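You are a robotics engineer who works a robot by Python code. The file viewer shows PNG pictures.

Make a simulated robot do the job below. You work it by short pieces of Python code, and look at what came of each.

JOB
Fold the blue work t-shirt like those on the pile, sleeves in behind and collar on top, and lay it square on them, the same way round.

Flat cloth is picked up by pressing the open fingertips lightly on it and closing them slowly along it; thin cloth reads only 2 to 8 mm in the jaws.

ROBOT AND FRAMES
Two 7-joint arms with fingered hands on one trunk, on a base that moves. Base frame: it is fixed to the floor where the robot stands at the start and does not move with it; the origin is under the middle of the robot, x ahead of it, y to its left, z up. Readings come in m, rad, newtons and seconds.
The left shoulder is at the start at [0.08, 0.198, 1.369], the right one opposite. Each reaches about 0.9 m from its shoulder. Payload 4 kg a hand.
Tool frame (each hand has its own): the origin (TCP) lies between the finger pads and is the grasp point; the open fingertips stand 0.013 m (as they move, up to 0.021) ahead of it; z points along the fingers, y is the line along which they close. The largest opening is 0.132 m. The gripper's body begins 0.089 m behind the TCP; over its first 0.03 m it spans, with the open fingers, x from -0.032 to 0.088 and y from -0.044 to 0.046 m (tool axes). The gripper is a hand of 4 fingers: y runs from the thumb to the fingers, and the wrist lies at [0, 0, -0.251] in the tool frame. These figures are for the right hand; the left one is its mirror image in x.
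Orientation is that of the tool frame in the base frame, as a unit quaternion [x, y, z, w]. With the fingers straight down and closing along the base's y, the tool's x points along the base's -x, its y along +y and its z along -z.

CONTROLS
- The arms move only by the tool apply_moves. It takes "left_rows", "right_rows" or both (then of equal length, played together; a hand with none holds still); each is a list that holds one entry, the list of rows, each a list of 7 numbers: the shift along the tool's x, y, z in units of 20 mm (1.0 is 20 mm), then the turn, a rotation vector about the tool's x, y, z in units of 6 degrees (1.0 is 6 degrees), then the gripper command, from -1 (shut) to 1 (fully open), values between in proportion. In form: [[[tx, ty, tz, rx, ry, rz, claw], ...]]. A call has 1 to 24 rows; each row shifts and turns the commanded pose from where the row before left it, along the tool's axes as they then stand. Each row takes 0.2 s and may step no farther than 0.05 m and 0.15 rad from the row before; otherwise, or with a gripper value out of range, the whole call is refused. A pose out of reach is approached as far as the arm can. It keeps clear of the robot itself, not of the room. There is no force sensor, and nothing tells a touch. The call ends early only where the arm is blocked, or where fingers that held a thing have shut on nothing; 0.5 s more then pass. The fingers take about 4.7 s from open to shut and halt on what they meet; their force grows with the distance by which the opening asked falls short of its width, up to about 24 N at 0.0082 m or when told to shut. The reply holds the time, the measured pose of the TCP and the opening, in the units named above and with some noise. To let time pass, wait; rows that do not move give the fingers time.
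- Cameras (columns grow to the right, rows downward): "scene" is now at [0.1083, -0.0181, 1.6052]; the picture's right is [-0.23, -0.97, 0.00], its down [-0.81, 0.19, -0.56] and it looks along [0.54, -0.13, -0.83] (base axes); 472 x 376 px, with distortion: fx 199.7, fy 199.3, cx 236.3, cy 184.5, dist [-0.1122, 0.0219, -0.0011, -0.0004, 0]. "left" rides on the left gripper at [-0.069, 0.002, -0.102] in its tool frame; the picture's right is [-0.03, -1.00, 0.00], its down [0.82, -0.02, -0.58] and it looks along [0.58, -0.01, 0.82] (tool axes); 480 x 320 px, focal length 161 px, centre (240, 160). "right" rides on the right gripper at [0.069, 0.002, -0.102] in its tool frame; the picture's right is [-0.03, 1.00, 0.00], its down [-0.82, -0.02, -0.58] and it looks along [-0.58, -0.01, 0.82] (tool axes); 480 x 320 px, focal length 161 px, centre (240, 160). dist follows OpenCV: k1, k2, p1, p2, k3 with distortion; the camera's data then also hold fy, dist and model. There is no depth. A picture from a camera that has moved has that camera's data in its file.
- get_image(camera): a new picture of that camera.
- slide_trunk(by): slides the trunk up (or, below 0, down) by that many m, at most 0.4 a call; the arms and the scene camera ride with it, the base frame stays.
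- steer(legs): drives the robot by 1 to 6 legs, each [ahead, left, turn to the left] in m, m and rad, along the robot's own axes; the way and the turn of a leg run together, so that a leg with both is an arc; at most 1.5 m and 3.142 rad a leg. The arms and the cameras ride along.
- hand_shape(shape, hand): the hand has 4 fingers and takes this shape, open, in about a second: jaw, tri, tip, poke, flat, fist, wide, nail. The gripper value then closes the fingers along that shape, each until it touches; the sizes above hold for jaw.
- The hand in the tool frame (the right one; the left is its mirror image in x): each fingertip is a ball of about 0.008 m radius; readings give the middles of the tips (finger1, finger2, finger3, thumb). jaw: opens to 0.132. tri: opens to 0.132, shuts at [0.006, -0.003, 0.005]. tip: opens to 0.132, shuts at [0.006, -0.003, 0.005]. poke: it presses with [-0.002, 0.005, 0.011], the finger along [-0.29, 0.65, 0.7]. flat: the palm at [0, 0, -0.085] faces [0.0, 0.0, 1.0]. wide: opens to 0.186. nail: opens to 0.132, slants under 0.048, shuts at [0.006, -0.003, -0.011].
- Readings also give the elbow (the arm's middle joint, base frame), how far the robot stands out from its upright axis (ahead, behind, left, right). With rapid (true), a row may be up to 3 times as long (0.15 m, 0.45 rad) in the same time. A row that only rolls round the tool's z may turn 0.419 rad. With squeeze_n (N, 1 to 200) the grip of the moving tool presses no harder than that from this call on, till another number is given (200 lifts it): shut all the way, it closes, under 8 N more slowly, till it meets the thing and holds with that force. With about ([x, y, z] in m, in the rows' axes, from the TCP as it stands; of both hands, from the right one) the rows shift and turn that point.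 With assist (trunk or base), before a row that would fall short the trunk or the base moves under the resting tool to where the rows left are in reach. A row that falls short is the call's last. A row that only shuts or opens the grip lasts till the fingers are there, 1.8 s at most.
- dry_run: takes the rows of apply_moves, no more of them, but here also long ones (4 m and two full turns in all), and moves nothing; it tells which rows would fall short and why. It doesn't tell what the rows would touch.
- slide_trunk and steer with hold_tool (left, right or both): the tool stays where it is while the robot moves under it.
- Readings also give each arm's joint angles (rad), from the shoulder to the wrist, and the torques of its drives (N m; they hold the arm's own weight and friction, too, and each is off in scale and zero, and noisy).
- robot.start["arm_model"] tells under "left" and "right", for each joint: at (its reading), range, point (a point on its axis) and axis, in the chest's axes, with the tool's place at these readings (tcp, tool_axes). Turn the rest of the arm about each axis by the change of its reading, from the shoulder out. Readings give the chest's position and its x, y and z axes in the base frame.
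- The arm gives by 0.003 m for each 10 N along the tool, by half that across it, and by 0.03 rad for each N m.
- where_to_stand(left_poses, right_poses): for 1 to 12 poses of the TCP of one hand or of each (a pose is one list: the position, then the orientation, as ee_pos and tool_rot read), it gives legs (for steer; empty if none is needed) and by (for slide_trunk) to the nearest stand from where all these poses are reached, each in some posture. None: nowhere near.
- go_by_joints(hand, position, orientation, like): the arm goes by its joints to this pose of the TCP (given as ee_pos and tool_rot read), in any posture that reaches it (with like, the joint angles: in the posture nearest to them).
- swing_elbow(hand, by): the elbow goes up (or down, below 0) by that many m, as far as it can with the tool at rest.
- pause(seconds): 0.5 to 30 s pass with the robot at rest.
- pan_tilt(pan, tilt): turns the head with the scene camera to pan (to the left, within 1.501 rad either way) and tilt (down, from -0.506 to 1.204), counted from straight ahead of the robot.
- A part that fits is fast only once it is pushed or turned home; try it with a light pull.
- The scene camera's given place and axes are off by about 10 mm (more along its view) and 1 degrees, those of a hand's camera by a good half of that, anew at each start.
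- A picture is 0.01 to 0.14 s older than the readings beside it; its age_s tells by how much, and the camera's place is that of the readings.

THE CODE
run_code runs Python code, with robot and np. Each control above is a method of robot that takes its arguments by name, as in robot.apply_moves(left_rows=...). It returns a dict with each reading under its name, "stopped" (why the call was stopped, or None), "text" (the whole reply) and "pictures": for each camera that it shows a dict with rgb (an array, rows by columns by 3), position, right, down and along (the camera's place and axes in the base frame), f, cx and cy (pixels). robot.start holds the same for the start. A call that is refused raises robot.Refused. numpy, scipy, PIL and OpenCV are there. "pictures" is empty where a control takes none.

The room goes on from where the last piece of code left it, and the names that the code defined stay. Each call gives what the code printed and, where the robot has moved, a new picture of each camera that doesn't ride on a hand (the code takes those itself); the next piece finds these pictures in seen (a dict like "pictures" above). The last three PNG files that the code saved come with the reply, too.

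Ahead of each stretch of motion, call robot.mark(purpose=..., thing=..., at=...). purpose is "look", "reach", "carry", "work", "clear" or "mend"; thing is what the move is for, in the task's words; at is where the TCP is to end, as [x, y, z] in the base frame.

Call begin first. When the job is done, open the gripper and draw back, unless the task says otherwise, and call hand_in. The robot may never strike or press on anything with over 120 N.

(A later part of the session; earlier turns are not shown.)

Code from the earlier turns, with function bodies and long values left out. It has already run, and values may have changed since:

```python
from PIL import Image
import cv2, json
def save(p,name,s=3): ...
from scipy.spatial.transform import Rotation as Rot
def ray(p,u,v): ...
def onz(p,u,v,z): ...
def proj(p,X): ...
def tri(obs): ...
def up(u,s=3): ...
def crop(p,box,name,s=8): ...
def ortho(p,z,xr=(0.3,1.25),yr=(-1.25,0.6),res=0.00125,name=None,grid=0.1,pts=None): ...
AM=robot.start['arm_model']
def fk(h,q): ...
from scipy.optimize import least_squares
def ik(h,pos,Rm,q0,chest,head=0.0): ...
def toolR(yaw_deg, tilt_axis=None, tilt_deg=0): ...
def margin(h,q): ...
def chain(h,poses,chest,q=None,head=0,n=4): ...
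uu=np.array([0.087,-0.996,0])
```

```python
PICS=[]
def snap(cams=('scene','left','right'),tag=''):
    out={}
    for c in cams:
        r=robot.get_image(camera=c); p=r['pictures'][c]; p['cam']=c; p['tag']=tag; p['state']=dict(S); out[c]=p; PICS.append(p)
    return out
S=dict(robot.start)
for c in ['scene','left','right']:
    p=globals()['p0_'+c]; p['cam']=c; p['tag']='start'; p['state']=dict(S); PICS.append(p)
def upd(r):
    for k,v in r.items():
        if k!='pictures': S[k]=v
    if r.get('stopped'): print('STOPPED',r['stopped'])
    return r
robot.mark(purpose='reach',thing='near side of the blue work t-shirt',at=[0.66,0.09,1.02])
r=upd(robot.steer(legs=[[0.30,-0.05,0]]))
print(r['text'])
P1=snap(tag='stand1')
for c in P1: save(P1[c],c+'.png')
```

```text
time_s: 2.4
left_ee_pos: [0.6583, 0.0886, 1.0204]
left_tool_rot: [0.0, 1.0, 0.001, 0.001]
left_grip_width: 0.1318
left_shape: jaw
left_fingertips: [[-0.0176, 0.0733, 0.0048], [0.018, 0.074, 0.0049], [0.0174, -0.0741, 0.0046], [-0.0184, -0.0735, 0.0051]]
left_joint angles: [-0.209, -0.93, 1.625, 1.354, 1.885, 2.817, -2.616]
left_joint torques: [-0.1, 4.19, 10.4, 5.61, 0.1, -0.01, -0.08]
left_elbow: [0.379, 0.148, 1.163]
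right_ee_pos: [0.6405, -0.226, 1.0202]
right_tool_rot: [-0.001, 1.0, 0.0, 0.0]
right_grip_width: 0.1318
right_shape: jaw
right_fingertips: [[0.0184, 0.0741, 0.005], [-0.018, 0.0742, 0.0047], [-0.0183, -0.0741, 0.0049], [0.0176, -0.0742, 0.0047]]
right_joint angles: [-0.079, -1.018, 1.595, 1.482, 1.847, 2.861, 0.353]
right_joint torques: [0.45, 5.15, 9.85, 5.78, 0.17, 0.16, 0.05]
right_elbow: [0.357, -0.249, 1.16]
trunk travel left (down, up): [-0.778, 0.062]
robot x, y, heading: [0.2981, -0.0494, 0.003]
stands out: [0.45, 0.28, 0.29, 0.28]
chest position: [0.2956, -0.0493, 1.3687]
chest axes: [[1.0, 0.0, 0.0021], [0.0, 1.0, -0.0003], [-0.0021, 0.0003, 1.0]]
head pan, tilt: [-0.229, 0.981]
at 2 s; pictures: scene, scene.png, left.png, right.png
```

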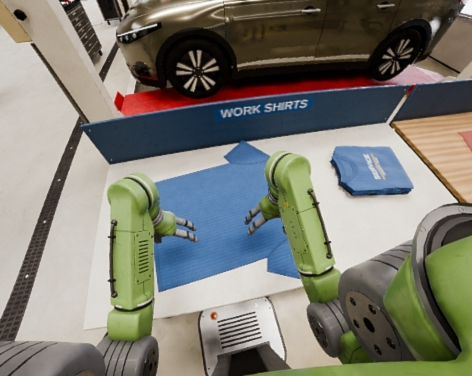

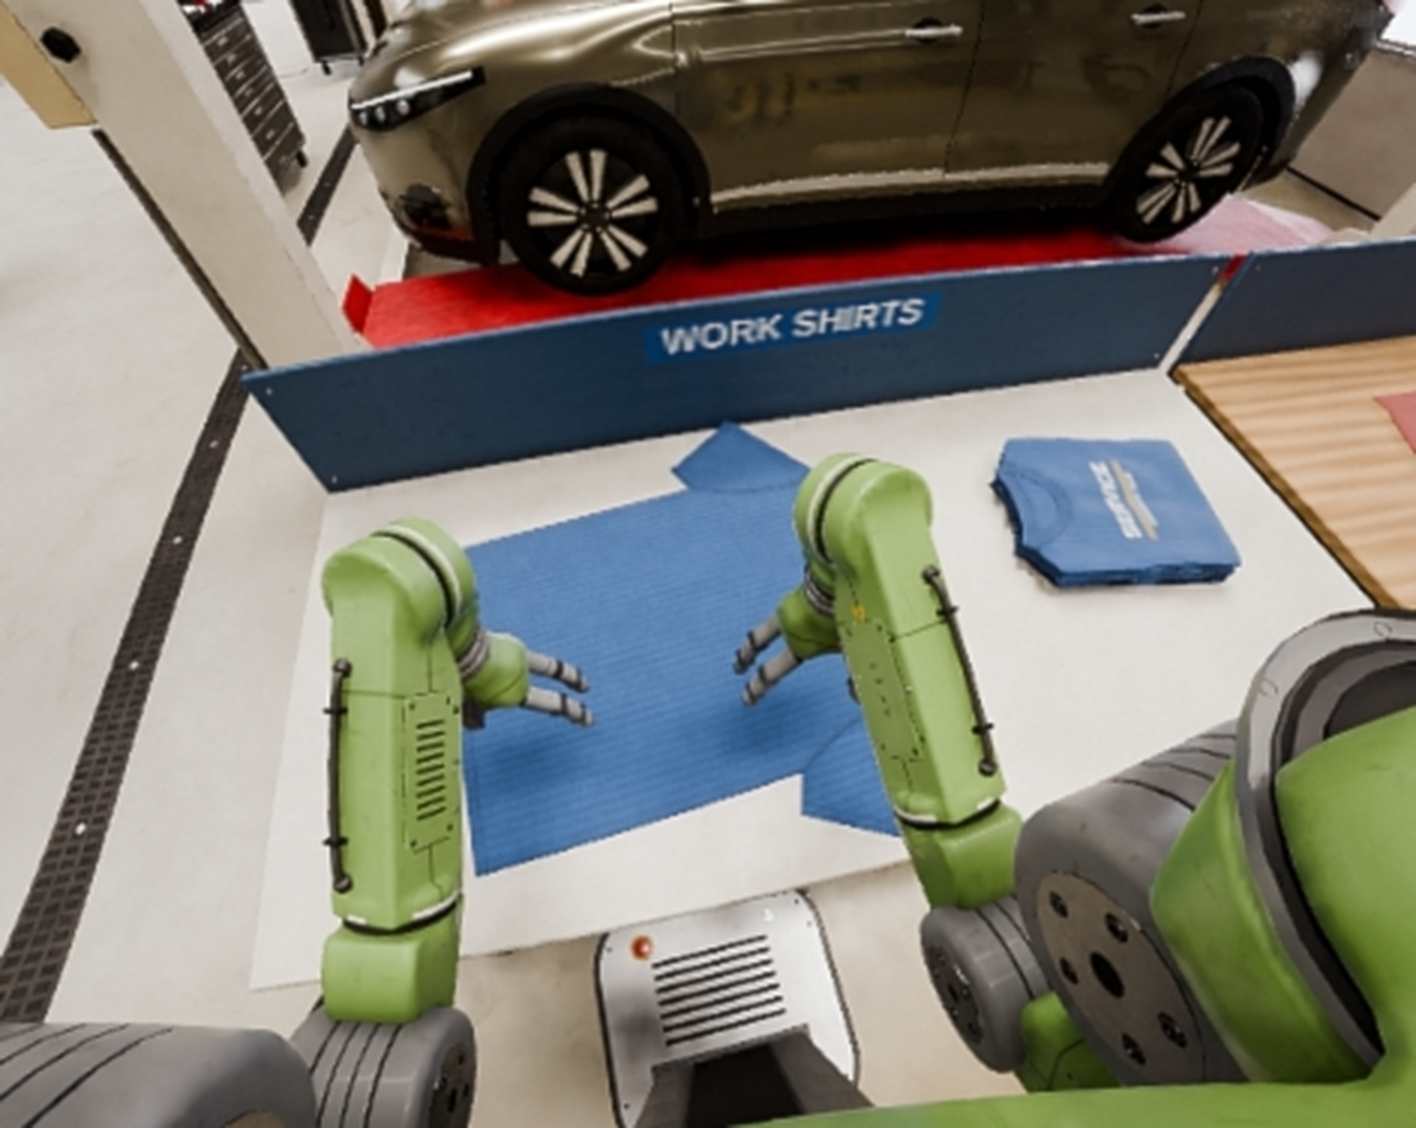

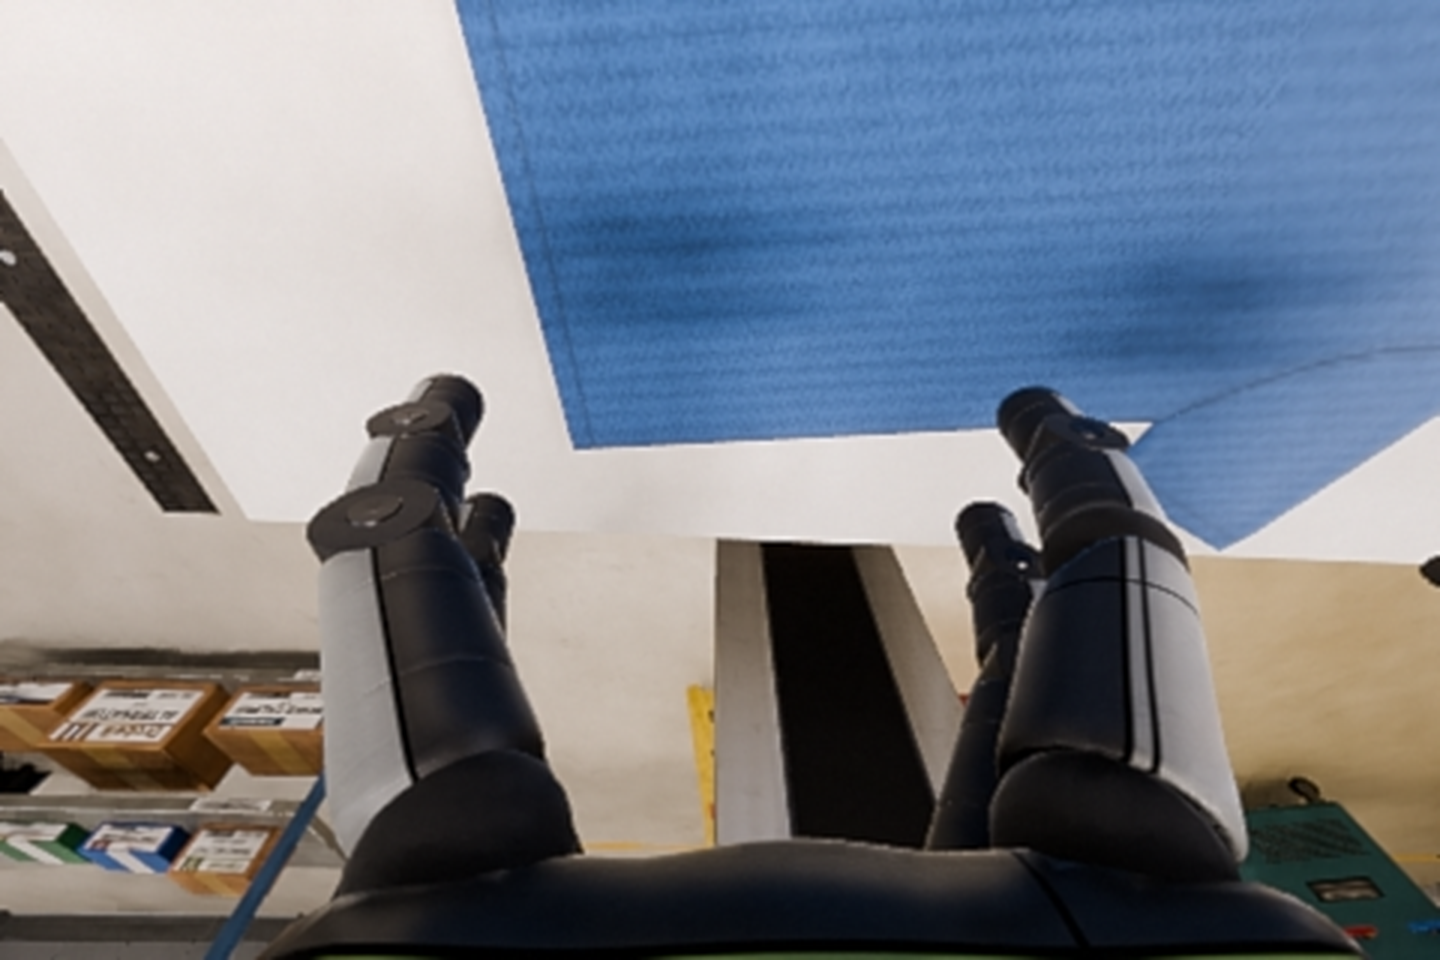

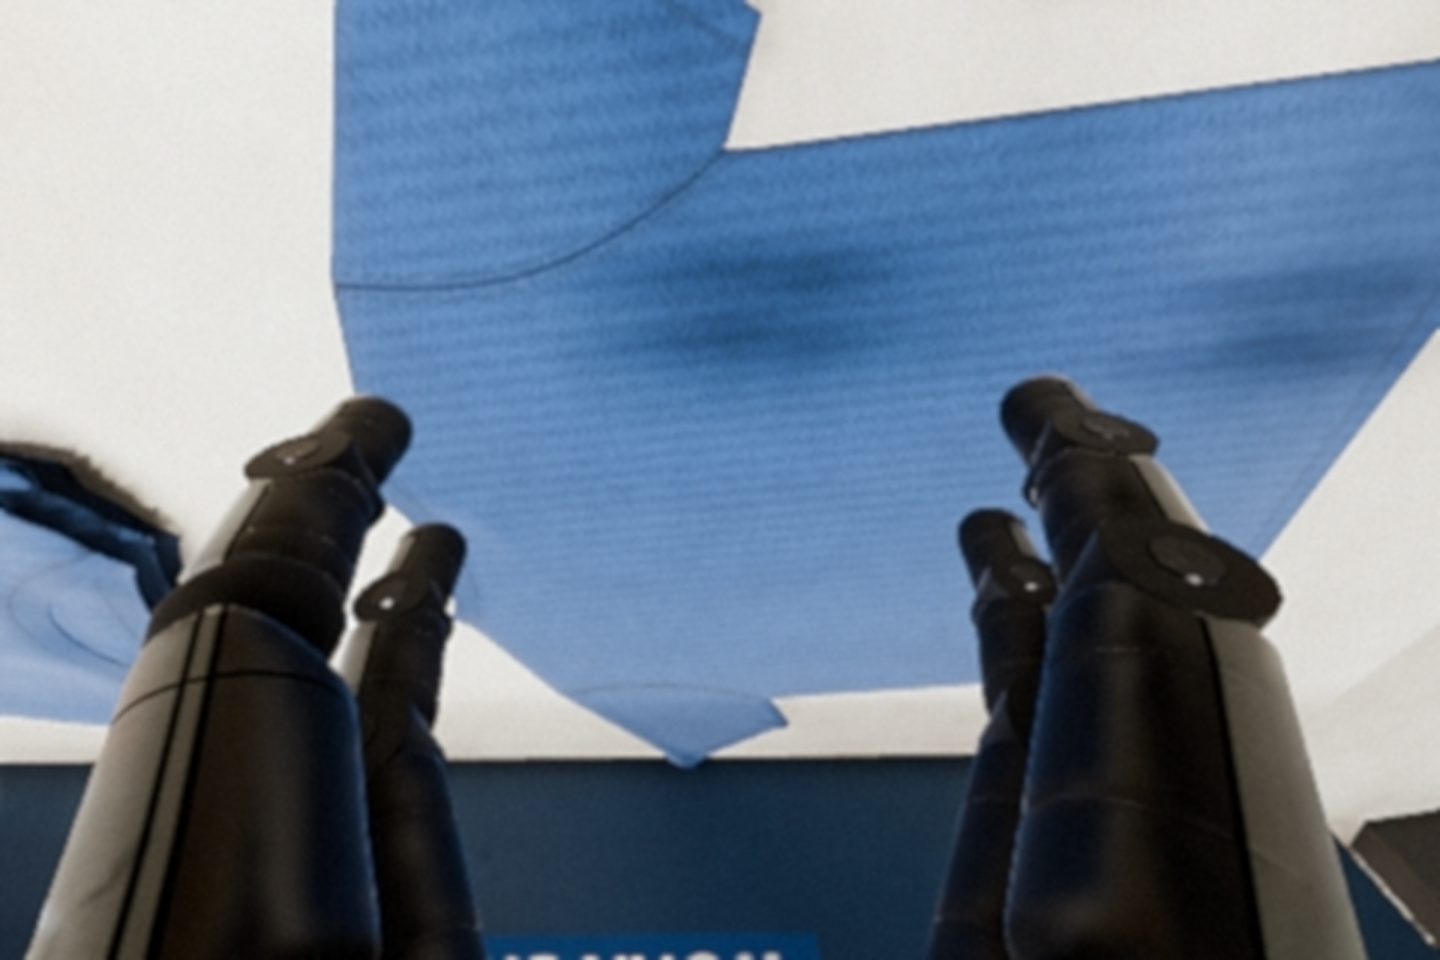

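```python
CAL={'scene':np.zeros(6),'left':np.zeros(6),'right':np.zeros(6)}
def cor(p,cal=None):
    c=(cal or CAL)[p['cam']]
    B=np.stack([p['right'],p['down'],p['along']],1); U,_,Vt=np.linalg.svd(B); B=U@Vt
    q=dict(p); q['position']=np.array(p['position'])+B@c[:3]
    B2=B@Rot.from_rotvec(c[3:]).as_matrix(); q['right'],q['down'],q['along']=B2.T
    return q
s0,l0,r0=p0_scene,p0_left,p0_right; s1,l1,r1=P1['scene'],P1['left'],P1['right']
OBS=[]
def add(p,d,s=3):
    for k,(u,v) in d.items(): OBS.append((p,k,up(u,s),up(v,s)))
add(s0,dict(far_low=(667,361),far_pit=(680,376),hem_far=(474,423),collar_far=(846,398),collar_near=(886,455),near_pit=(772,574),near_low=(773,600),T_bl=(372,381),T_fl=(316,738),F_button=(641,946),F_footL=(518,818),F_footR=(1073,690)))
add(s1,dict(far_low=(672,470),far_pit=(690,488),hem_near=(477,875),near_pit=(802,773),near_low=(803,814),T_fl=(250,988),T_bl=(330,492)))
add(l1,dict(hem_near=(575,449),near_pit=(1153,423),near_tip=(1221,550),T_fl=(246,519)))
add(l0,dict(F_button=(724,340),T_fl=(20,31)))
add(r0,dict(near_tip=(487,461),near_low=(689,533),near_pit=(677,575),far_low=(744,828),far_pit=(730,812),collar_far=(497,768),F_button=(945,3),F_footL=(995,262),F_footR=(252,262)))
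add(r1,dict(near_low=(761,14),near_pit=(725,150),far_pit=(769,697),far_low=(790,725),near_sh=(334,285),far_sh=(560,693)))
def tips(st,h):
    R=Rot.from_quat(st[h+'_tool_rot']).as_matrix(); return np.array(st[h+'_ee_pos'])+np.array(st[h+'_fingertips'])@R.T
for p,h in [(l0,'left'),(r0,'right'),(s0,'left'),(s0,'right')]:
    print(p['cam'],h,(proj(p,tips(p['state'],h))+0.5)*3-0.5)
```

```text
left left [[ 418.6783  394.3474]
 [ 458.4692  509.3794]
 [ 975.7463  517.8579]
 [1020.3917  404.09  ]]
right right [[1030.694   388.6495]
 [ 986.8114  508.8551]
 [ 465.0376  519.4461]
 [ 415.1189  406.5675]]
scene left [[437.5864 697.2509]
 [436.9844 729.7612]
 [579.6826 700.5021]
 [575.2417 669.3685]]
scene right [[741.0902 683.7987]
 [732.3461 652.6693]
 [861.4562 623.7072]
 [873.363  652.2919]]
at 2 s; pictures: none, as the robot has not moved
```

```python
KN=[]
for p,h,d in [(l0,'left',{0:(449,408),1:(486,520),2:(984,530),3:(1030,420)}),(r0,'right',{0:(1036,411),1:(988,538),2:(436,553),3:(376,431)}),(s0,'left',{2:(585,716),3:(581,685)}),(s0,'right',{0:(749,697),1:(742,665)})]:
    T=tips(p['state'],h)
    for i,(u,v) in d.items(): KN.append((p,T[i],up(u),up(v)))
def BA(zfix=None,verbose=True):
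    names=sorted({o[1] for o in OBS}); x0=[0]*18+[0.84]; idx={}
    for n in names:
        ob=[(cor(p),u,v) for p,k,u,v in OBS if k==n]
        idx[n]=len(x0)
        if n.startswith('F_'): x0+=list(tri(ob)[0])
        else: x0+=list(onz(*ob[0],0.84)[:2])
    def unpack(x):
        cal={'scene':x[0:6],'left':x[6:12],'right':x[12:18]}
        pts={n:(x[i:i+3] if n.startswith('F_') else np.r_[x[i:i+2],x[18]+(0 if n.startswith('T_') else 0.002)]) for n,i in idx.items()}
        return cal,pts
    def f(x):
        cal,pts=unpack(x); cp={}; res=[]
        for p,k,u,v in OBS:
            if id(p) not in cp: cp[id(p)]=cor(p,cal)
            res+=list((proj(cp[id(p)],pts[k])[0]-[u,v])/0.6)
        for p,X,u,v in KN:
            res+=list((proj(cor(p,cal),X)[0]-[u,v])/1.2)
        res+=list(x[0:6]/np.array([.007,.007,.012,.012,.012,.012]))+list(x[6:12]/np.array([.004,.004,.007,.007,.007,.007]))+list(x[12:18]/np.array([.004,.004,.007,.007,.007,.007]))
        if zfix: res.append((x[18]-zfix)/0.0007)
        return np.array(res)
    s=least_squares(f,np.array(x0,float),loss='soft_l1',x_scale=0.01)
    cal,pts=unpack(s.x); C=np.linalg.inv(s.jac.T@s.jac)
    if verbose:
        print('z',s.x[18],'+-',np.sqrt(C[18,18])); print(cal)
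        for n in pts: print(n,pts[n])
        for i,(p,k,u,v) in enumerate(OBS):
            e=s.fun[2*i:2*i+2]*0.6
            if np.abs(e).max()>1.0: print('res',p['cam'],p['tag'],k,e)
        print('tips res',s.fun[2*len(OBS):2*len(OBS)+2*len(KN)]*1.2)
    return cal,pts,s.x[18]
cal,PT,ZT=BA(); CAL.update(cal)
ortho(cor(s0),ZT,name='o1.png');ortho(cor(s1),ZT,name='o2.png');
```

```text
z 0.8194825352193981 +- 0.0012865192706301046
{'scene': array([-0.0031, -0.0059,  0.0123,  0.008 , -0.0061,  0.0114]), 'left': array([-0.0058, -0.0025, -0.0043,  0.0039,  0.0044, -0.0003]), 'right': array([ 0.0035, -0.0073,  0.0082, -0.0035,  0.0021,  0.0052])}
F_button [0.1419 0.1279 0.2419]
F_footL [ 0.5076  0.4151 -0.0043]
F_footR [ 0.4582 -1.1389  0.0344]
T_bl [1.232  0.4502 0.8195]
T_fl [0.4714 0.4717 0.8195]
collar_far [ 0.9239 -0.4729  0.8215]
collar_near [ 0.7688 -0.4875  0.8215]
far_low [ 1.124  -0.1576  0.8215]
far_pit [ 1.0692 -0.1797  0.8215]
far_sh [ 1.0524 -0.4059  0.8215]
hem_far [1.0381 0.2328 0.8215]
hem_near [0.5463 0.1971 0.8215]
near_low [ 0.528  -0.202   0.8215]
near_pit [ 0.5768 -0.2176  0.8215]
near_sh [ 0.6338 -0.4424  0.8215]
near_tip [ 0.4589 -0.3419  0.8215]
res scene start near_low [-0.2194  1.0417]
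res scene start T_fl [-1.3715 -0.2515]
res left stand1 T_fl [1.3457 0.1308]
tips res [ 0.2586  0.3383 -0.8808 -0.3608  0.3038 -0.9948 -0.1692 -0.4278  0.357
  0.14    0.5172 -0.9406 -0.3006 -1.3732 -0.3887  0.7974  0.1631 -0.1776
 -0.128  -0.4999  0.3348 -0.1271 -0.4617 -0.0979]
at 2 s; pictures: o1.png, o2.png
```

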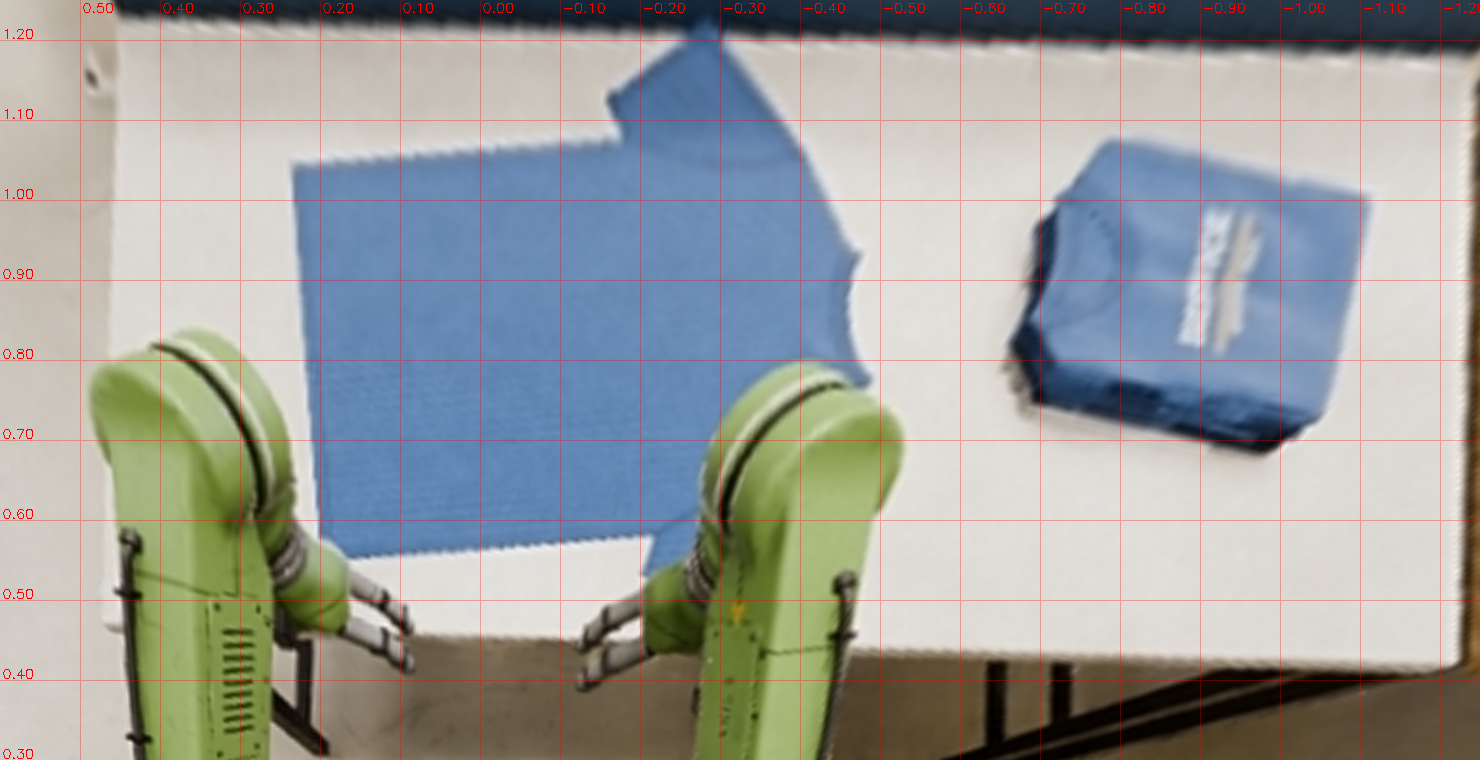

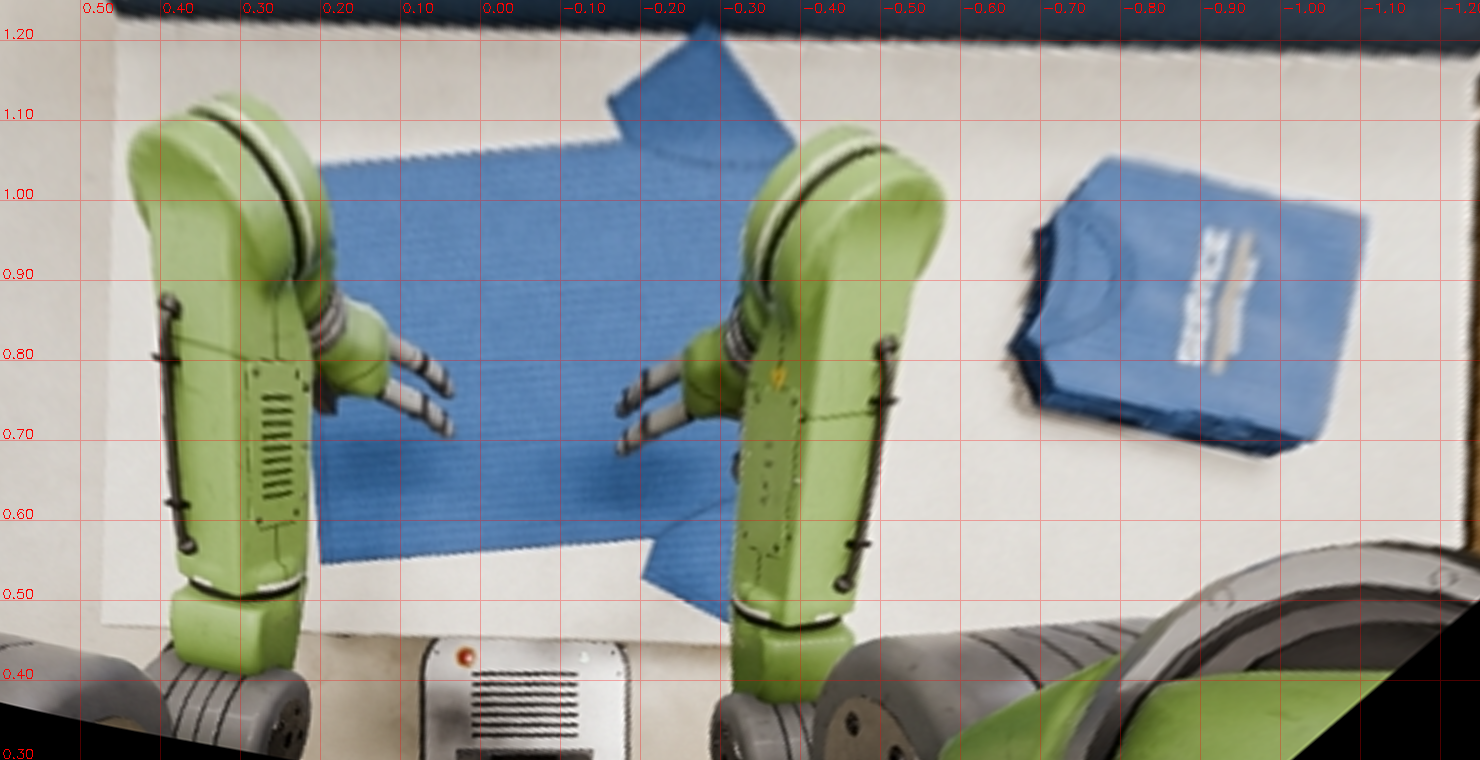

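```python
crop(s1,(322,135,422,205),'pile.png',12)
a=ortho(cor(s0),0.87,xr=(0.6,1.1),yr=(-1.15,-0.58),res=0.0008,grid=0.05); b=ortho(cor(s1),0.87,xr=(0.6,1.1),yr=(-1.15,-0.58),res=0.0008,grid=0.05)
Image.fromarray(np.hstack([a,b])).save('o1.png')
for z in np.arange(0.84,0.91,0.005):
    a=ortho(cor(s0),z,xr=(0.75,0.97),yr=(-0.98,-0.78),res=0.002,grid=0).astype(float).mean(2); b=ortho(cor(s1),z,xr=(0.75,0.97),yr=(-0.98,-0.78),res=0.002,grid=0).astype(float).mean(2)
    print(round(z,3),round(np.corrcoef(a.ravel(),b.ravel())[0,1],3),end='; ')
```

```text
0.84 0.761; 0.845 0.815; 0.85 0.85; 0.855 0.878; 0.86 0.904; 0.865 0.928; 0.87 0.951; 0.875 0.968; 0.88 0.974; 0.885 0.967; 0.89 0.948; 0.895 0.918; 0.9 0.887; 0.905 0.862; 0.91 0.839;
at 2 s; pictures: pile.png, o1.png
```

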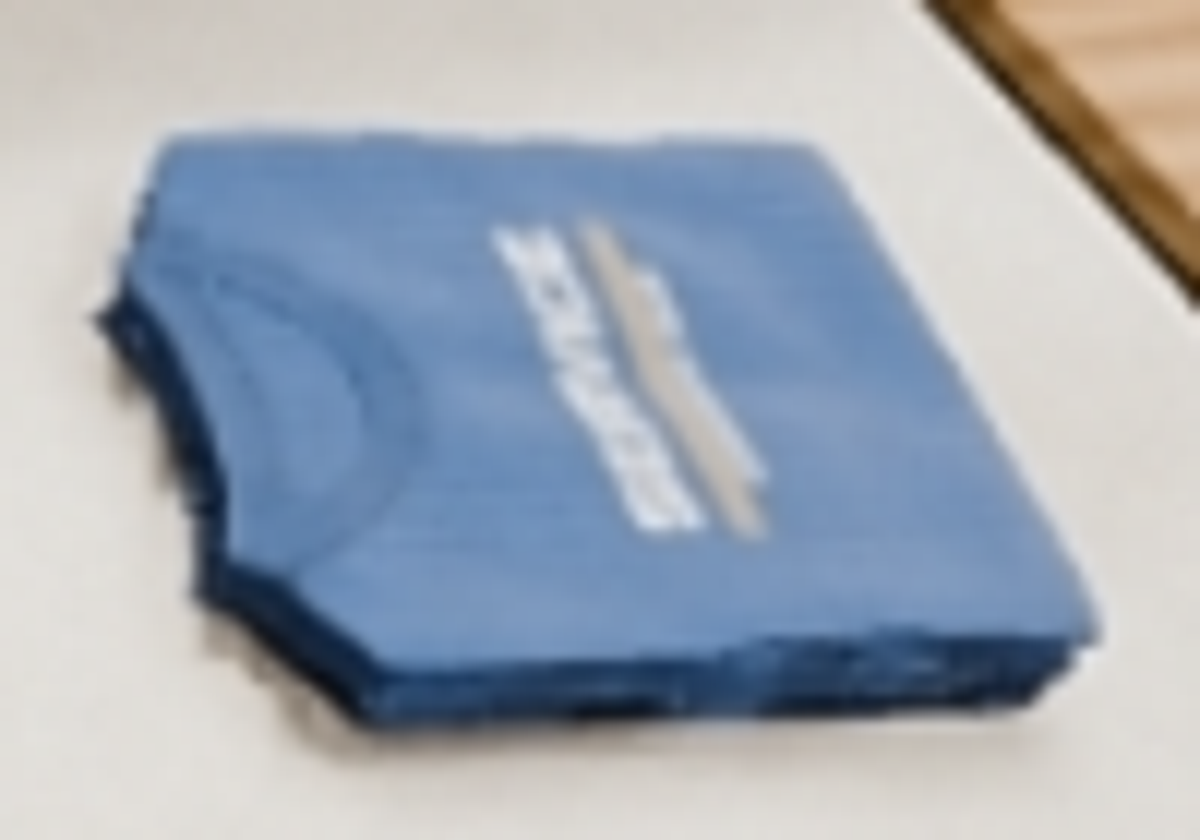

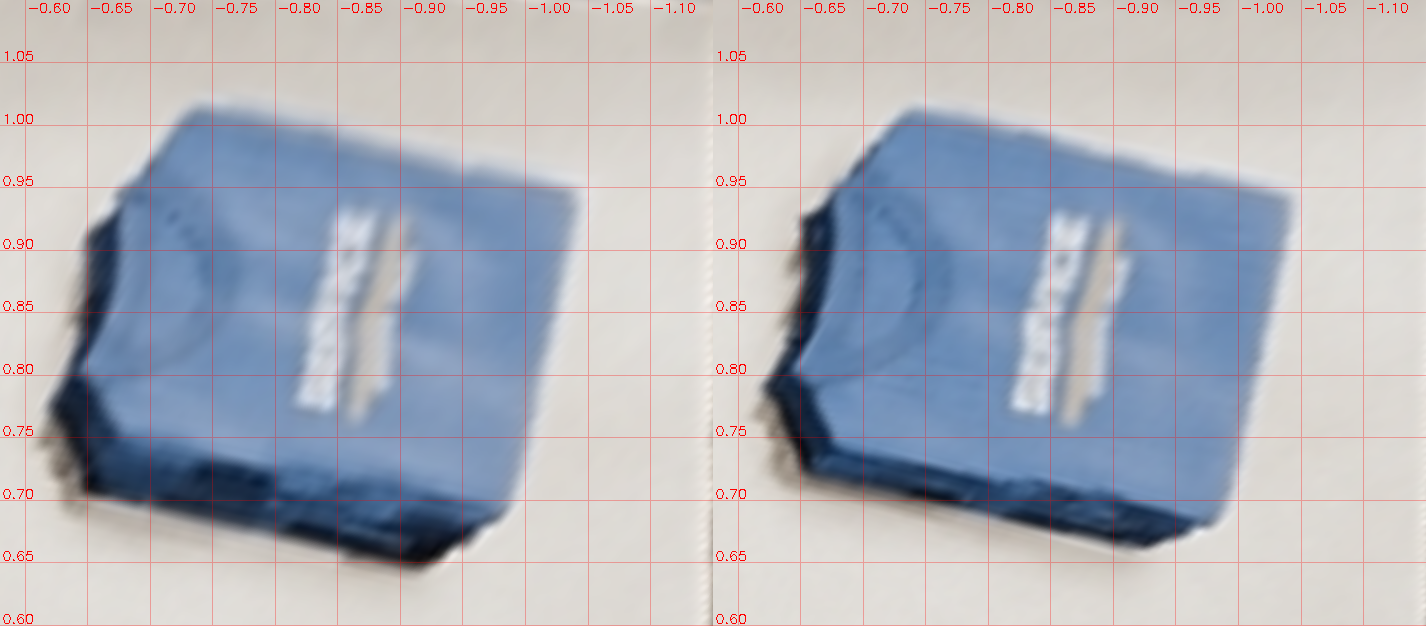

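```python
O=(PT['hem_far']+PT['hem_near'])/2; O[2]=0
uu=(PT['collar_far']+PT['collar_near'])/2-O; uu[2]=0; uu/=np.linalg.norm(uu); vv=np.array([-uu[1],uu[0],0])
YAW0=np.degrees(np.arctan2(vv[1],vv[0])); print(O,uu,vv,YAW0)
def W(u,v,z): return O+u*uu+v*vv+np.array([0,0,z])
def UV(P): d=np.array(P)[:3]-O; return np.array([d@uu,d@vv])
for k in PT:
    if k[1]!='_': print(k,UV(PT[k]))
def meas(h): return np.array(S[h+'_ee_pos']),Rot.from_quat(S[h+'_tool_rot']).as_matrix()
CMD={h:[*meas(h),0.132] for h in ('left','right')}
def g2c(w): return float(np.clip(w/0.132*2-1,-1,1))
def mkrows(h,path):
    p,R,_=CMD[h]; rows=[]
    for P,Rn,w in path:
        rows.append([float(x) for x in np.r_[R.T@(np.array(P)-p)/0.02,Rot.from_matrix(R.T@Rn).as_rotvec()/np.radians(6),g2c(w)]]); p,R=np.array(P),Rn
    return rows
def ease(n,a=0.25):
    t=np.linspace(0,1,n*50+1); v=np.clip(np.minimum(t,1-t)/a,0,1) if a>0 else np.ones_like(t); s=np.cumsum(v); s=(s-s[0])/(s[-1]-s[0]); return s[50::50]
def slerp(R0,R1,s): return Rot.from_rotvec(Rot.from_matrix(R1@R0.T).as_rotvec()*s).as_matrix()@R0
def line(start,P,R,w,n,a=0.25,wramp=False,via=None):
    p0,R0,w0=start; P=np.array(P,float); R=R0 if R is None else R; w=w0 if w is None else w; out=[]
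    for i,s in enumerate(ease(n,a)):
        if via is None: q=p0+(P-p0)*s
        else:
            c=[p0]+[np.array(v,float) for v in via]+[P]
            while len(c)>1: c=[c[j]+(c[j+1]-c[j])*s for j in range(len(c)-1)]
            q=c[0]
        out.append((q,slerp(R0,R,s),w0+(w-w0)*(i+1)/n if wramp else w))
    return out
def report(hs=('left','right')):
    for h in hs:
        p,R=meas(h); print(h,'pos',p,'uv',UV(p),'err mm',np.round((p-CMD[h][0])*1000,1),'rot',np.round(np.degrees(Rot.from_matrix(R@CMD[h][1].T).as_rotvec()),1),'w',S[h+'_grip_width'],'\n   q',S[h+'_joint angles'],'tau',S[h+'_joint torques'],'\n   tips',S[h+'_fingertips'],'tipz',np.round(tips(S,h)[:,2]-0.008,4))
def go(left=None,right=None,dry=False,quiet=False,**kw):
    a={}
    if left is not None: a['left_rows']=[mkrows('left',left)]
    if right is not None: a['right_rows']=[mkrows('right',right)]
    if dry:
        r=robot.dry_run(**a); print(r['text']); return r
    r=upd(robot.apply_moves(**a,**kw))
    for h,pa in (('left',left),('right',right)):
        if pa is not None: CMD[h]=[np.array(pa[-1][0]),pa[-1][1],pa[-1][2]]
    if not quiet: report([h for h,pa in (('left',left),('right',right)) if pa is not None])
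    return r
lo,ti=UV(PT['near_low']),UV(PT['near_tip']); cd=(ti-lo)/np.linalg.norm(ti-lo); cn=np.array([-cd[1],cd[0]]); cang=np.degrees(np.arctan2(cd[1],cd[0])); print(cd,cn,cang)
gS=lo+(ti-lo)*0.55+cn*0.030; gH=np.array([0.034,UV(PT['hem_near'])[1]+0.030])
RL=toolR(90+YAW0); RR=toolR(90+YAW0+cang)
L=line(CMD['left'],W(*gH,0.872),RL,0.038,18); Rr=line(CMD['right'],W(*gS,0.872),RR,0.038,18)
print(L[-1][0],Rr[-1][0])
go(L,Rr,dry=True)
```

```text
[0.7922 0.215  0.    ] [ 0.0776 -0.997   0.    ] [0.997  0.0776 0.    ] 4.453136833488369
collar_far [0.696  0.0779]
collar_near [ 0.6985 -0.0779]
far_low [0.3972 0.3019]
far_pit [0.4149 0.2455]
far_sh [0.6392 0.2112]
hem_far [0.0013 0.2466]
hem_near [-0.0013 -0.2466]
near_low [ 0.3951 -0.2958]
near_pit [ 0.4146 -0.2484]
near_sh [ 0.6431 -0.209 ]
near_tip [ 0.5293 -0.3756]
[ 0.8595 -0.5111] [0.5111 0.8595] -30.73814388955275
[0.5789 0.1643 0.872 ] [ 0.5169 -0.2922  0.872 ]
right hand would fall short: row 11, 13, 14, 15, 16, 17 (row 11: the arm would meet the robot's body; short by 0.009 m and 0.052 rad; no clear posture reaches the last pose from here; it does with the base 0.0 m ahead and 0.1 to the left; it does with the tool turned by [-0.244, -0.087, 0.0] rad about the base axes; with assist the robot looks for a place from which the rows are in reach)
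left fingertips at the last pose, as now bent (base frame): [[0.506, 0.176, 0.867], [0.508, 0.14, 0.867], [0.656, 0.152, 0.866], [0.653, 0.188, 0.866]]
right fingertips at the last pose, as now bent (base frame): [[0.445, -0.276, 0.866], [0.461, -0.244, 0.866], [0.593, -0.309, 0.866], [0.577, -0.341, 0.866]]
at 2 s; pictures: scene
```

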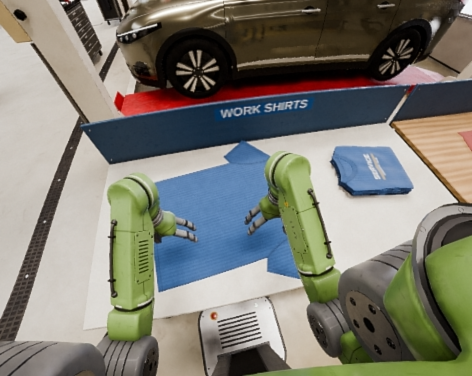

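```python
def pose(P,R): return [float(x) for x in np.r_[P,Rot.from_matrix(R).as_quat()]]
RR2=toolR(90+YAW0-cang)
for tl in (0,20,30):
    T=Rot.from_rotvec(-uu*np.radians(tl)).as_matrix()
    r=robot.where_to_stand(left_poses=[pose(W(*gH,0.832),RL),pose(W(0.034,-0.08,0.84),T@RL)],right_poses=[pose(W(*gS,0.832),RR),pose(W(*gS,0.87),RR),pose(W(0.49,0.025,0.84),T@RR2)])
    print(tl,r['text'])
# emulate other stands by shifting the targets
for d in ([0.03,0],[0.05,0],[0.07,0],[0.0,0.06],[0.03,0.05],[0.04,-0.04]):
    dd=np.r_[d,0]
    Rr=line(CMD['right'],W(*gS,0.872)+dd,RR,0.038,18); Rr+=line(Rr[-1],W(*gS,0.83)+dd,RR,0.038,2)
    print(d,robot.dry_run(right_rows=[mkrows('right',Rr)])['text'][:130])
```

```text
0 legs: [[0.075, 0.075, 0.0]]
by: 0.0
20 legs: [[0.15, 0.075, 0.0]]
by: 0.0
30 legs: [[0.075, 0.075, 0.0], [0.0, 0.0, 0.262]]
by: -0.1
[0.03, 0] right hand would fall short: row 15, 16, 17, 19, 20 (row 15: the arm would meet the robot's body; short by 0.011 m and 0.07 rad; n
[0.05, 0] right hand would fall short: row 12 (row 12: the arm would meet the robot's body; short by 0.012 m and 0.07 rad; another posture o
[0.07, 0] right hand would fall short: row 12 (row 12: the arm would meet the robot's body; short by 0.008 m and 0.052 rad; another posture 
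[0.0, 0.06] every row is in reach
right fingertips at the last pose, as now bent (base frame): [[0.444, -0.216, 0.824], [0.46, -0.184, 0.824],
[0.03, 0.05] every row is in reach
right fingertips at the last pose, as now bent (base frame): [[0.474, -0.226, 0.824], [0.49, -0.193, 0.824],
[0.04, -0.04] right hand would fall short: row 9, 10, 11, 12, 13, 14, 15, 16, 17 (row 9: the arm would meet the robot's body; short by 0.015 m a
at 2 s; pictures: scene
```

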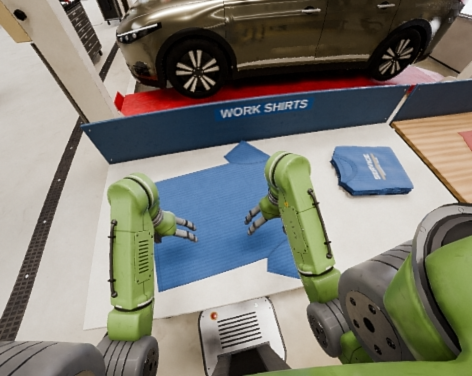

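```python
def shifted(path,dd): return [(np.array(P)+dd,R,w) for P,R,w in path]
def short(t): return ' | '.join(l[:170] for l in t.split('\n') if 'fingertips' not in l)
def tilt(R,ax,deg): return Rot.from_rotvec(np.array(ax)*np.radians(deg)).as_matrix()@R
for d in ([0,0.04],[0,0.06],[0.0,0.08],[-0.02,0.06],[-0.04,0.06]):
    dd=np.r_[d,0]
    L=line(CMD['left'],W(*gH,0.872)+dd,RL,0.038,10,a=0); L+=line(L[-1],W(*gH,0.832)+dd,RL,0.038,2)
    Rr=line(CMD['right'],W(*gS,0.872)+dd,RR,0.038,10,a=0); Rr+=line(Rr[-1],W(*gS,0.832)+dd,RR,0.038,2)
    L+=line(L[-1],W(0.034,-0.08,0.84)+dd,tilt(RL,-uu,25),0.0,12,a=0,via=[W(0.034,-0.14,0.93)+dd])
    Rr+=line(Rr[-1],W(0.49,0.025,0.84)+dd,tilt(RR2,-uu,20),0.0,12,a=0,via=[W(0.49,-0.14,1.08)+dd])
    print(d,short(robot.dry_run(left_rows=[mkrows('left',L)],right_rows=[mkrows('right',Rr)])['text']))
```

```text
[0, 0.04] every row is in reach
[0, 0.06] left hand would fall short: row 7 (row 7: the arm would meet the robot's body; short by 0.011 m and 0.087 rad; another posture of the arm reaches the last pose; with assi
[0.0, 0.08] left hand would fall short: row 6 (row 6: the arm would meet the robot's body; short by 0.009 m and 0.07 rad; another posture of the arm reaches the last pose; with assis
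[-0.02, 0.06] left hand would fall short: row 7 (row 7: the arm would meet the robot's body; short by 0.016 m and 0.122 rad; another posture of the arm reaches the last pose; with assi
[-0.04, 0.06] left hand would fall short: row 7, 10, 11, 12 (row 7: the arm would meet the robot's body; short by 0.02 m and 0.14 rad; another posture of the arm reaches the last pose;
at 2 s; pictures: scene
```

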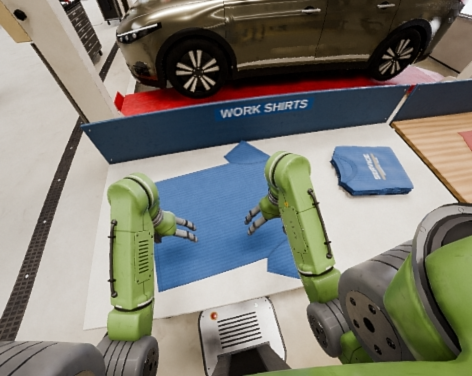

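```python
def resync(hs=('left','right')):
    for h in hs: CMD[h]=[*meas(h),CMD[h][2]]
robot.mark(purpose='reach',thing='near hem corner and near sleeve of the blue work t-shirt',at=[float(x) for x in W(*gS,0.872)])
upd(robot.steer(legs=[[0.0,-0.04,0]])); resync(); print(S['robot x, y, heading'])
def via_down(h,P): 
    p=CMD[h][0]; return [np.array([p[0]*0.7+P[0]*0.3,p[1]*0.7+P[1]*0.3,P[2]+0.01])]
PL,PR=W(*gH,0.872),W(*gS,0.872)
L=line(CMD['left'],PL,RL,0.038,18,via=via_down('left',PL)); Rr=line(CMD['right'],PR,RR,0.038,18,via=via_down('right',PR))
t=robot.dry_run(left_rows=[mkrows('left',L)],right_rows=[mkrows('right',Rr)])['text']; print(short(t))
if 'every row' in t:
    go(L,Rr)
    P2=snap(tag='hover1')
    for c in ('left','right'): save(P2[c],c+'.png')
```

```text
[0.3017, -0.0881, -0.004]
every row is in reach
STOPPED stopped in row 14 (left hand): the arm was blocked (arm near the robot's body); the commanded pose is now the measured one
left pos [0.6063 0.1272 0.8847] uv [ 0.0731 -0.1922] err mm [ 27.4 -37.1  12.7] rot [ -0.3  -0.  -23.8] w 0.0382 
   q [0.091, -0.691, 0.688, 1.918, 2.185, 2.47, -1.389] tau [-0.2, 1.66, 7.09, 5.7, -0.06, 0.16, -0.08] 
   tips [[-0.0181, 0.0276, 0.0046], [0.0184, 0.0267, 0.0048], [0.0185, -0.0263, 0.0048], [-0.0183, -0.0266, 0.0051]] tipz [0.872  0.872  0.872  0.8715]
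right pos [ 0.5586 -0.2819  0.8857] uv [ 0.4772 -0.2715] err mm [41.7 10.3 13.7] rot [  0.1  -0.1 -15.8] w 0.037 
   q [-0.028, -1.028, 0.915, 1.901, 2.344, 2.234, -0.033] tau [0.05, 1.28, 6.4, 6.03, 0.01, 0.32, 0.06] 
   tips [[0.0184, 0.0267, 0.0045], [-0.018, 0.0261, 0.0048], [-0.0178, -0.0264, 0.0046], [0.0184, -0.0269, 0.0055]] tipz [0.8731 0.8729 0.8732 0.8722]
at 7 s; pictures: scene, left.png, right.png
```

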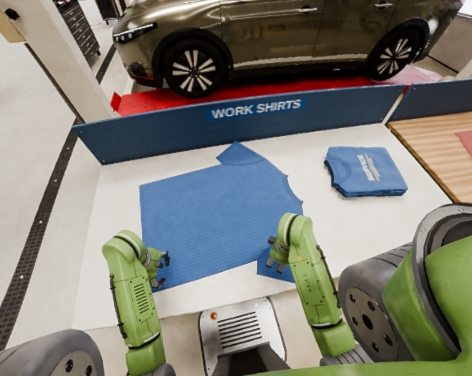

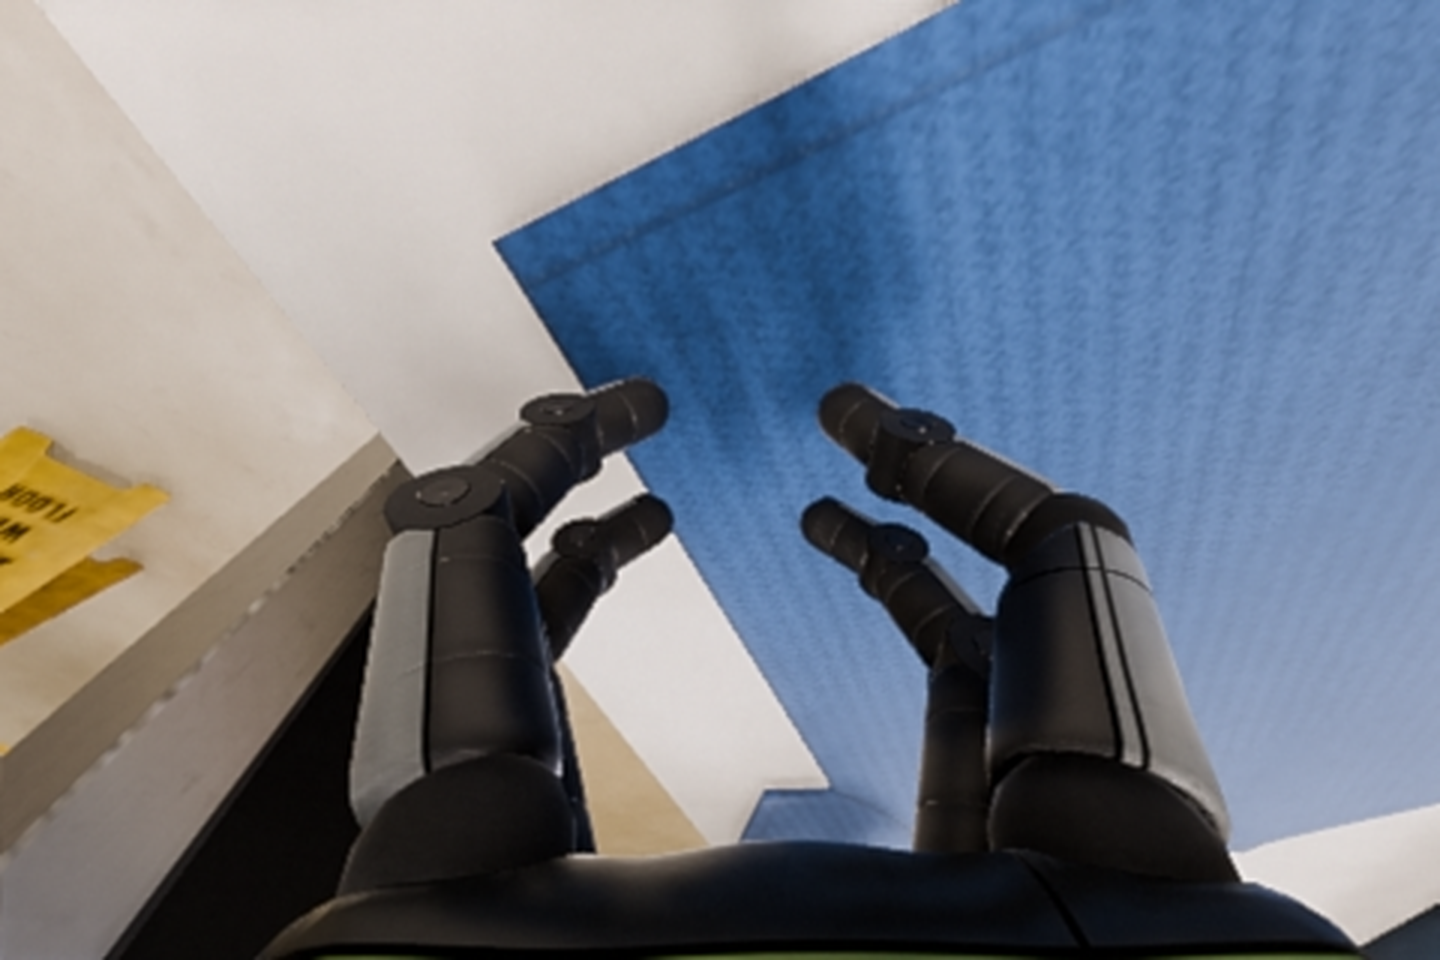

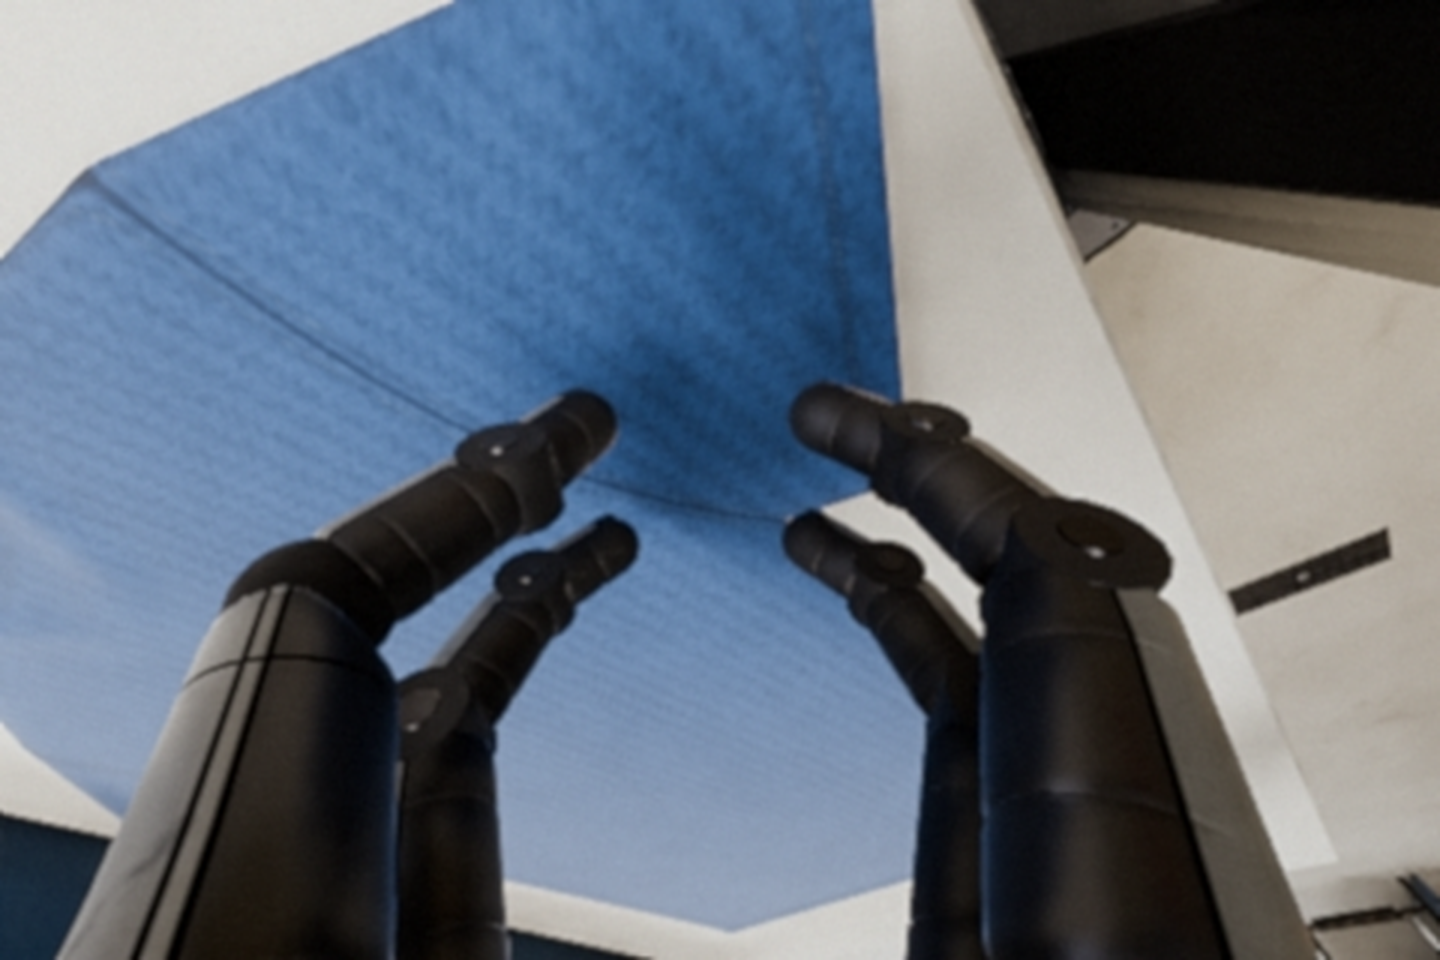

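```python
resync()
s2,l2,r2=P2['scene'],P2['left'],P2['right']
add(l2,dict(hem_near=(494,242),near_pit=(831,788),near_low=(763,790)))
add(r2,dict(near_sh=(91,168),far_tipx=(735,932),T_fl=(1338,860)))
OBS[:]=[o for o in OBS if o[1]!='far_tipx']
for p,h,d in [(l2,'left',{0:(640,404),1:(648,518),2:(825,522),3:(847,410)}),(r2,'right',{0:(822,415),1:(810,539),2:(611,543),3:(585,420)})]:
    T=tips(p['state'],h); print((proj(cor(p),T)+0.5)*3-0.5)
    for i,(u,v) in d.items(): KN.append((p,T[i],up(u),up(v)))
cal,PT,ZT=BA(); CAL.update(cal)
print(S['chest position'],S['left_elbow'],S['right_elbow'])
for d in ([0,0],[0,-0.015],[0.03,0],[0.05,0],[0.05,-0.015]):
    dd=np.r_[d,0]
    L=line(CMD['left'],PL+dd,RL,0.038,8); Rr=line(CMD['right'],PR+dd,RR,0.038,8)
    L+=line(L[-1],W(*gH,0.832)+dd,RL,0.038,3);Rr+=line(Rr[-1],W(*gS,0.832)+dd,RR,0.038,3)
    print(d,short(robot.dry_run(left_rows=[mkrows('left',L)],right_rows=[mkrows('right',Rr)])['text']))
save(s2,'scene.png')
```

```text
[[631.0072 409.4138]
 [644.0817 521.1837]
 [823.2059 524.5808]
 [845.8385 412.5664]]
[[824.82   419.4077]
 [809.2133 540.4745]
 [612.369  544.9745]
 [585.2142 423.6823]]
z 0.8200405058666078 +- 0.0009561024155332803
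{'scene': array([-0.0021, -0.0042,  0.0127,  0.0115, -0.0077,  0.013 ]), 'left': array([-0.0065, -0.0014, -0.0048,  0.0094,  0.005 ,  0.0022]), 'right': array([ 0.0033, -0.0072,  0.0082, -0.0068,  0.004 ,  0.0077])}
F_button [0.1461 0.1284 0.2464]
F_footL [0.5105 0.4141 0.0053]
F_footR [ 0.4622 -1.1403  0.0283]
T_bl [1.2369 0.4518 0.82  ]
T_fl [0.4731 0.4717 0.82  ]
collar_far [ 0.9264 -0.4737  0.822 ]
collar_near [ 0.7703 -0.4875  0.822 ]
far_low [ 1.128  -0.1577  0.822 ]
far_pit [ 1.0731 -0.1797  0.822 ]
far_sh [ 1.0543 -0.4061  0.822 ]
hem_far [1.0425 0.2335 0.822 ]
hem_near [0.5485 0.1963 0.822 ]
near_low [ 0.5292 -0.2015  0.822 ]
near_pit [ 0.5782 -0.2171  0.822 ]
near_sh [ 0.6342 -0.4412  0.822 ]
near_tip [ 0.4594 -0.3412  0.822 ]
res scene start near_low [-0.2458  1.0688]
res scene start T_fl [-1.2936 -0.2122]
res left stand1 T_fl [1.0516 0.518 ]
tips res [ 1.4743  0.0553  0.0884 -0.6168  0.6831 -1.656  -0.0069 -1.1557  0.2794
 -0.8273  0.432  -1.866  -0.3686 -1.7937 -0.6467  0.3461  0.1866  0.0828
 -0.1037 -0.239   0.4178  0.0643 -0.3921  0.0931 -2.0844  1.3808 -0.5087
  0.6772 -0.0118  0.3334  0.1292  0.2721  0.9199  0.6626 -0.2599 -0.2723
  0.4647  0.0735 -0.0206  0.6072]
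[0.2998, -0.0896, 1.3649] [0.307, 0.102, 1.068] [0.252, -0.291, 1.107]
[0, 0] every row is in reach
[0, -0.015] right hand would fall short: row 7 (row 7: the arm would meet the robot's body; short by 0.006 m and 0.035 rad; no clear posture reaches the last pose from here; it does 
[0.03, 0] every row is in reach
[0.05, 0] every row is in reach
[0.05, -0.015] every row is in reach
at 7 s; pictures: scene, scene.png
```

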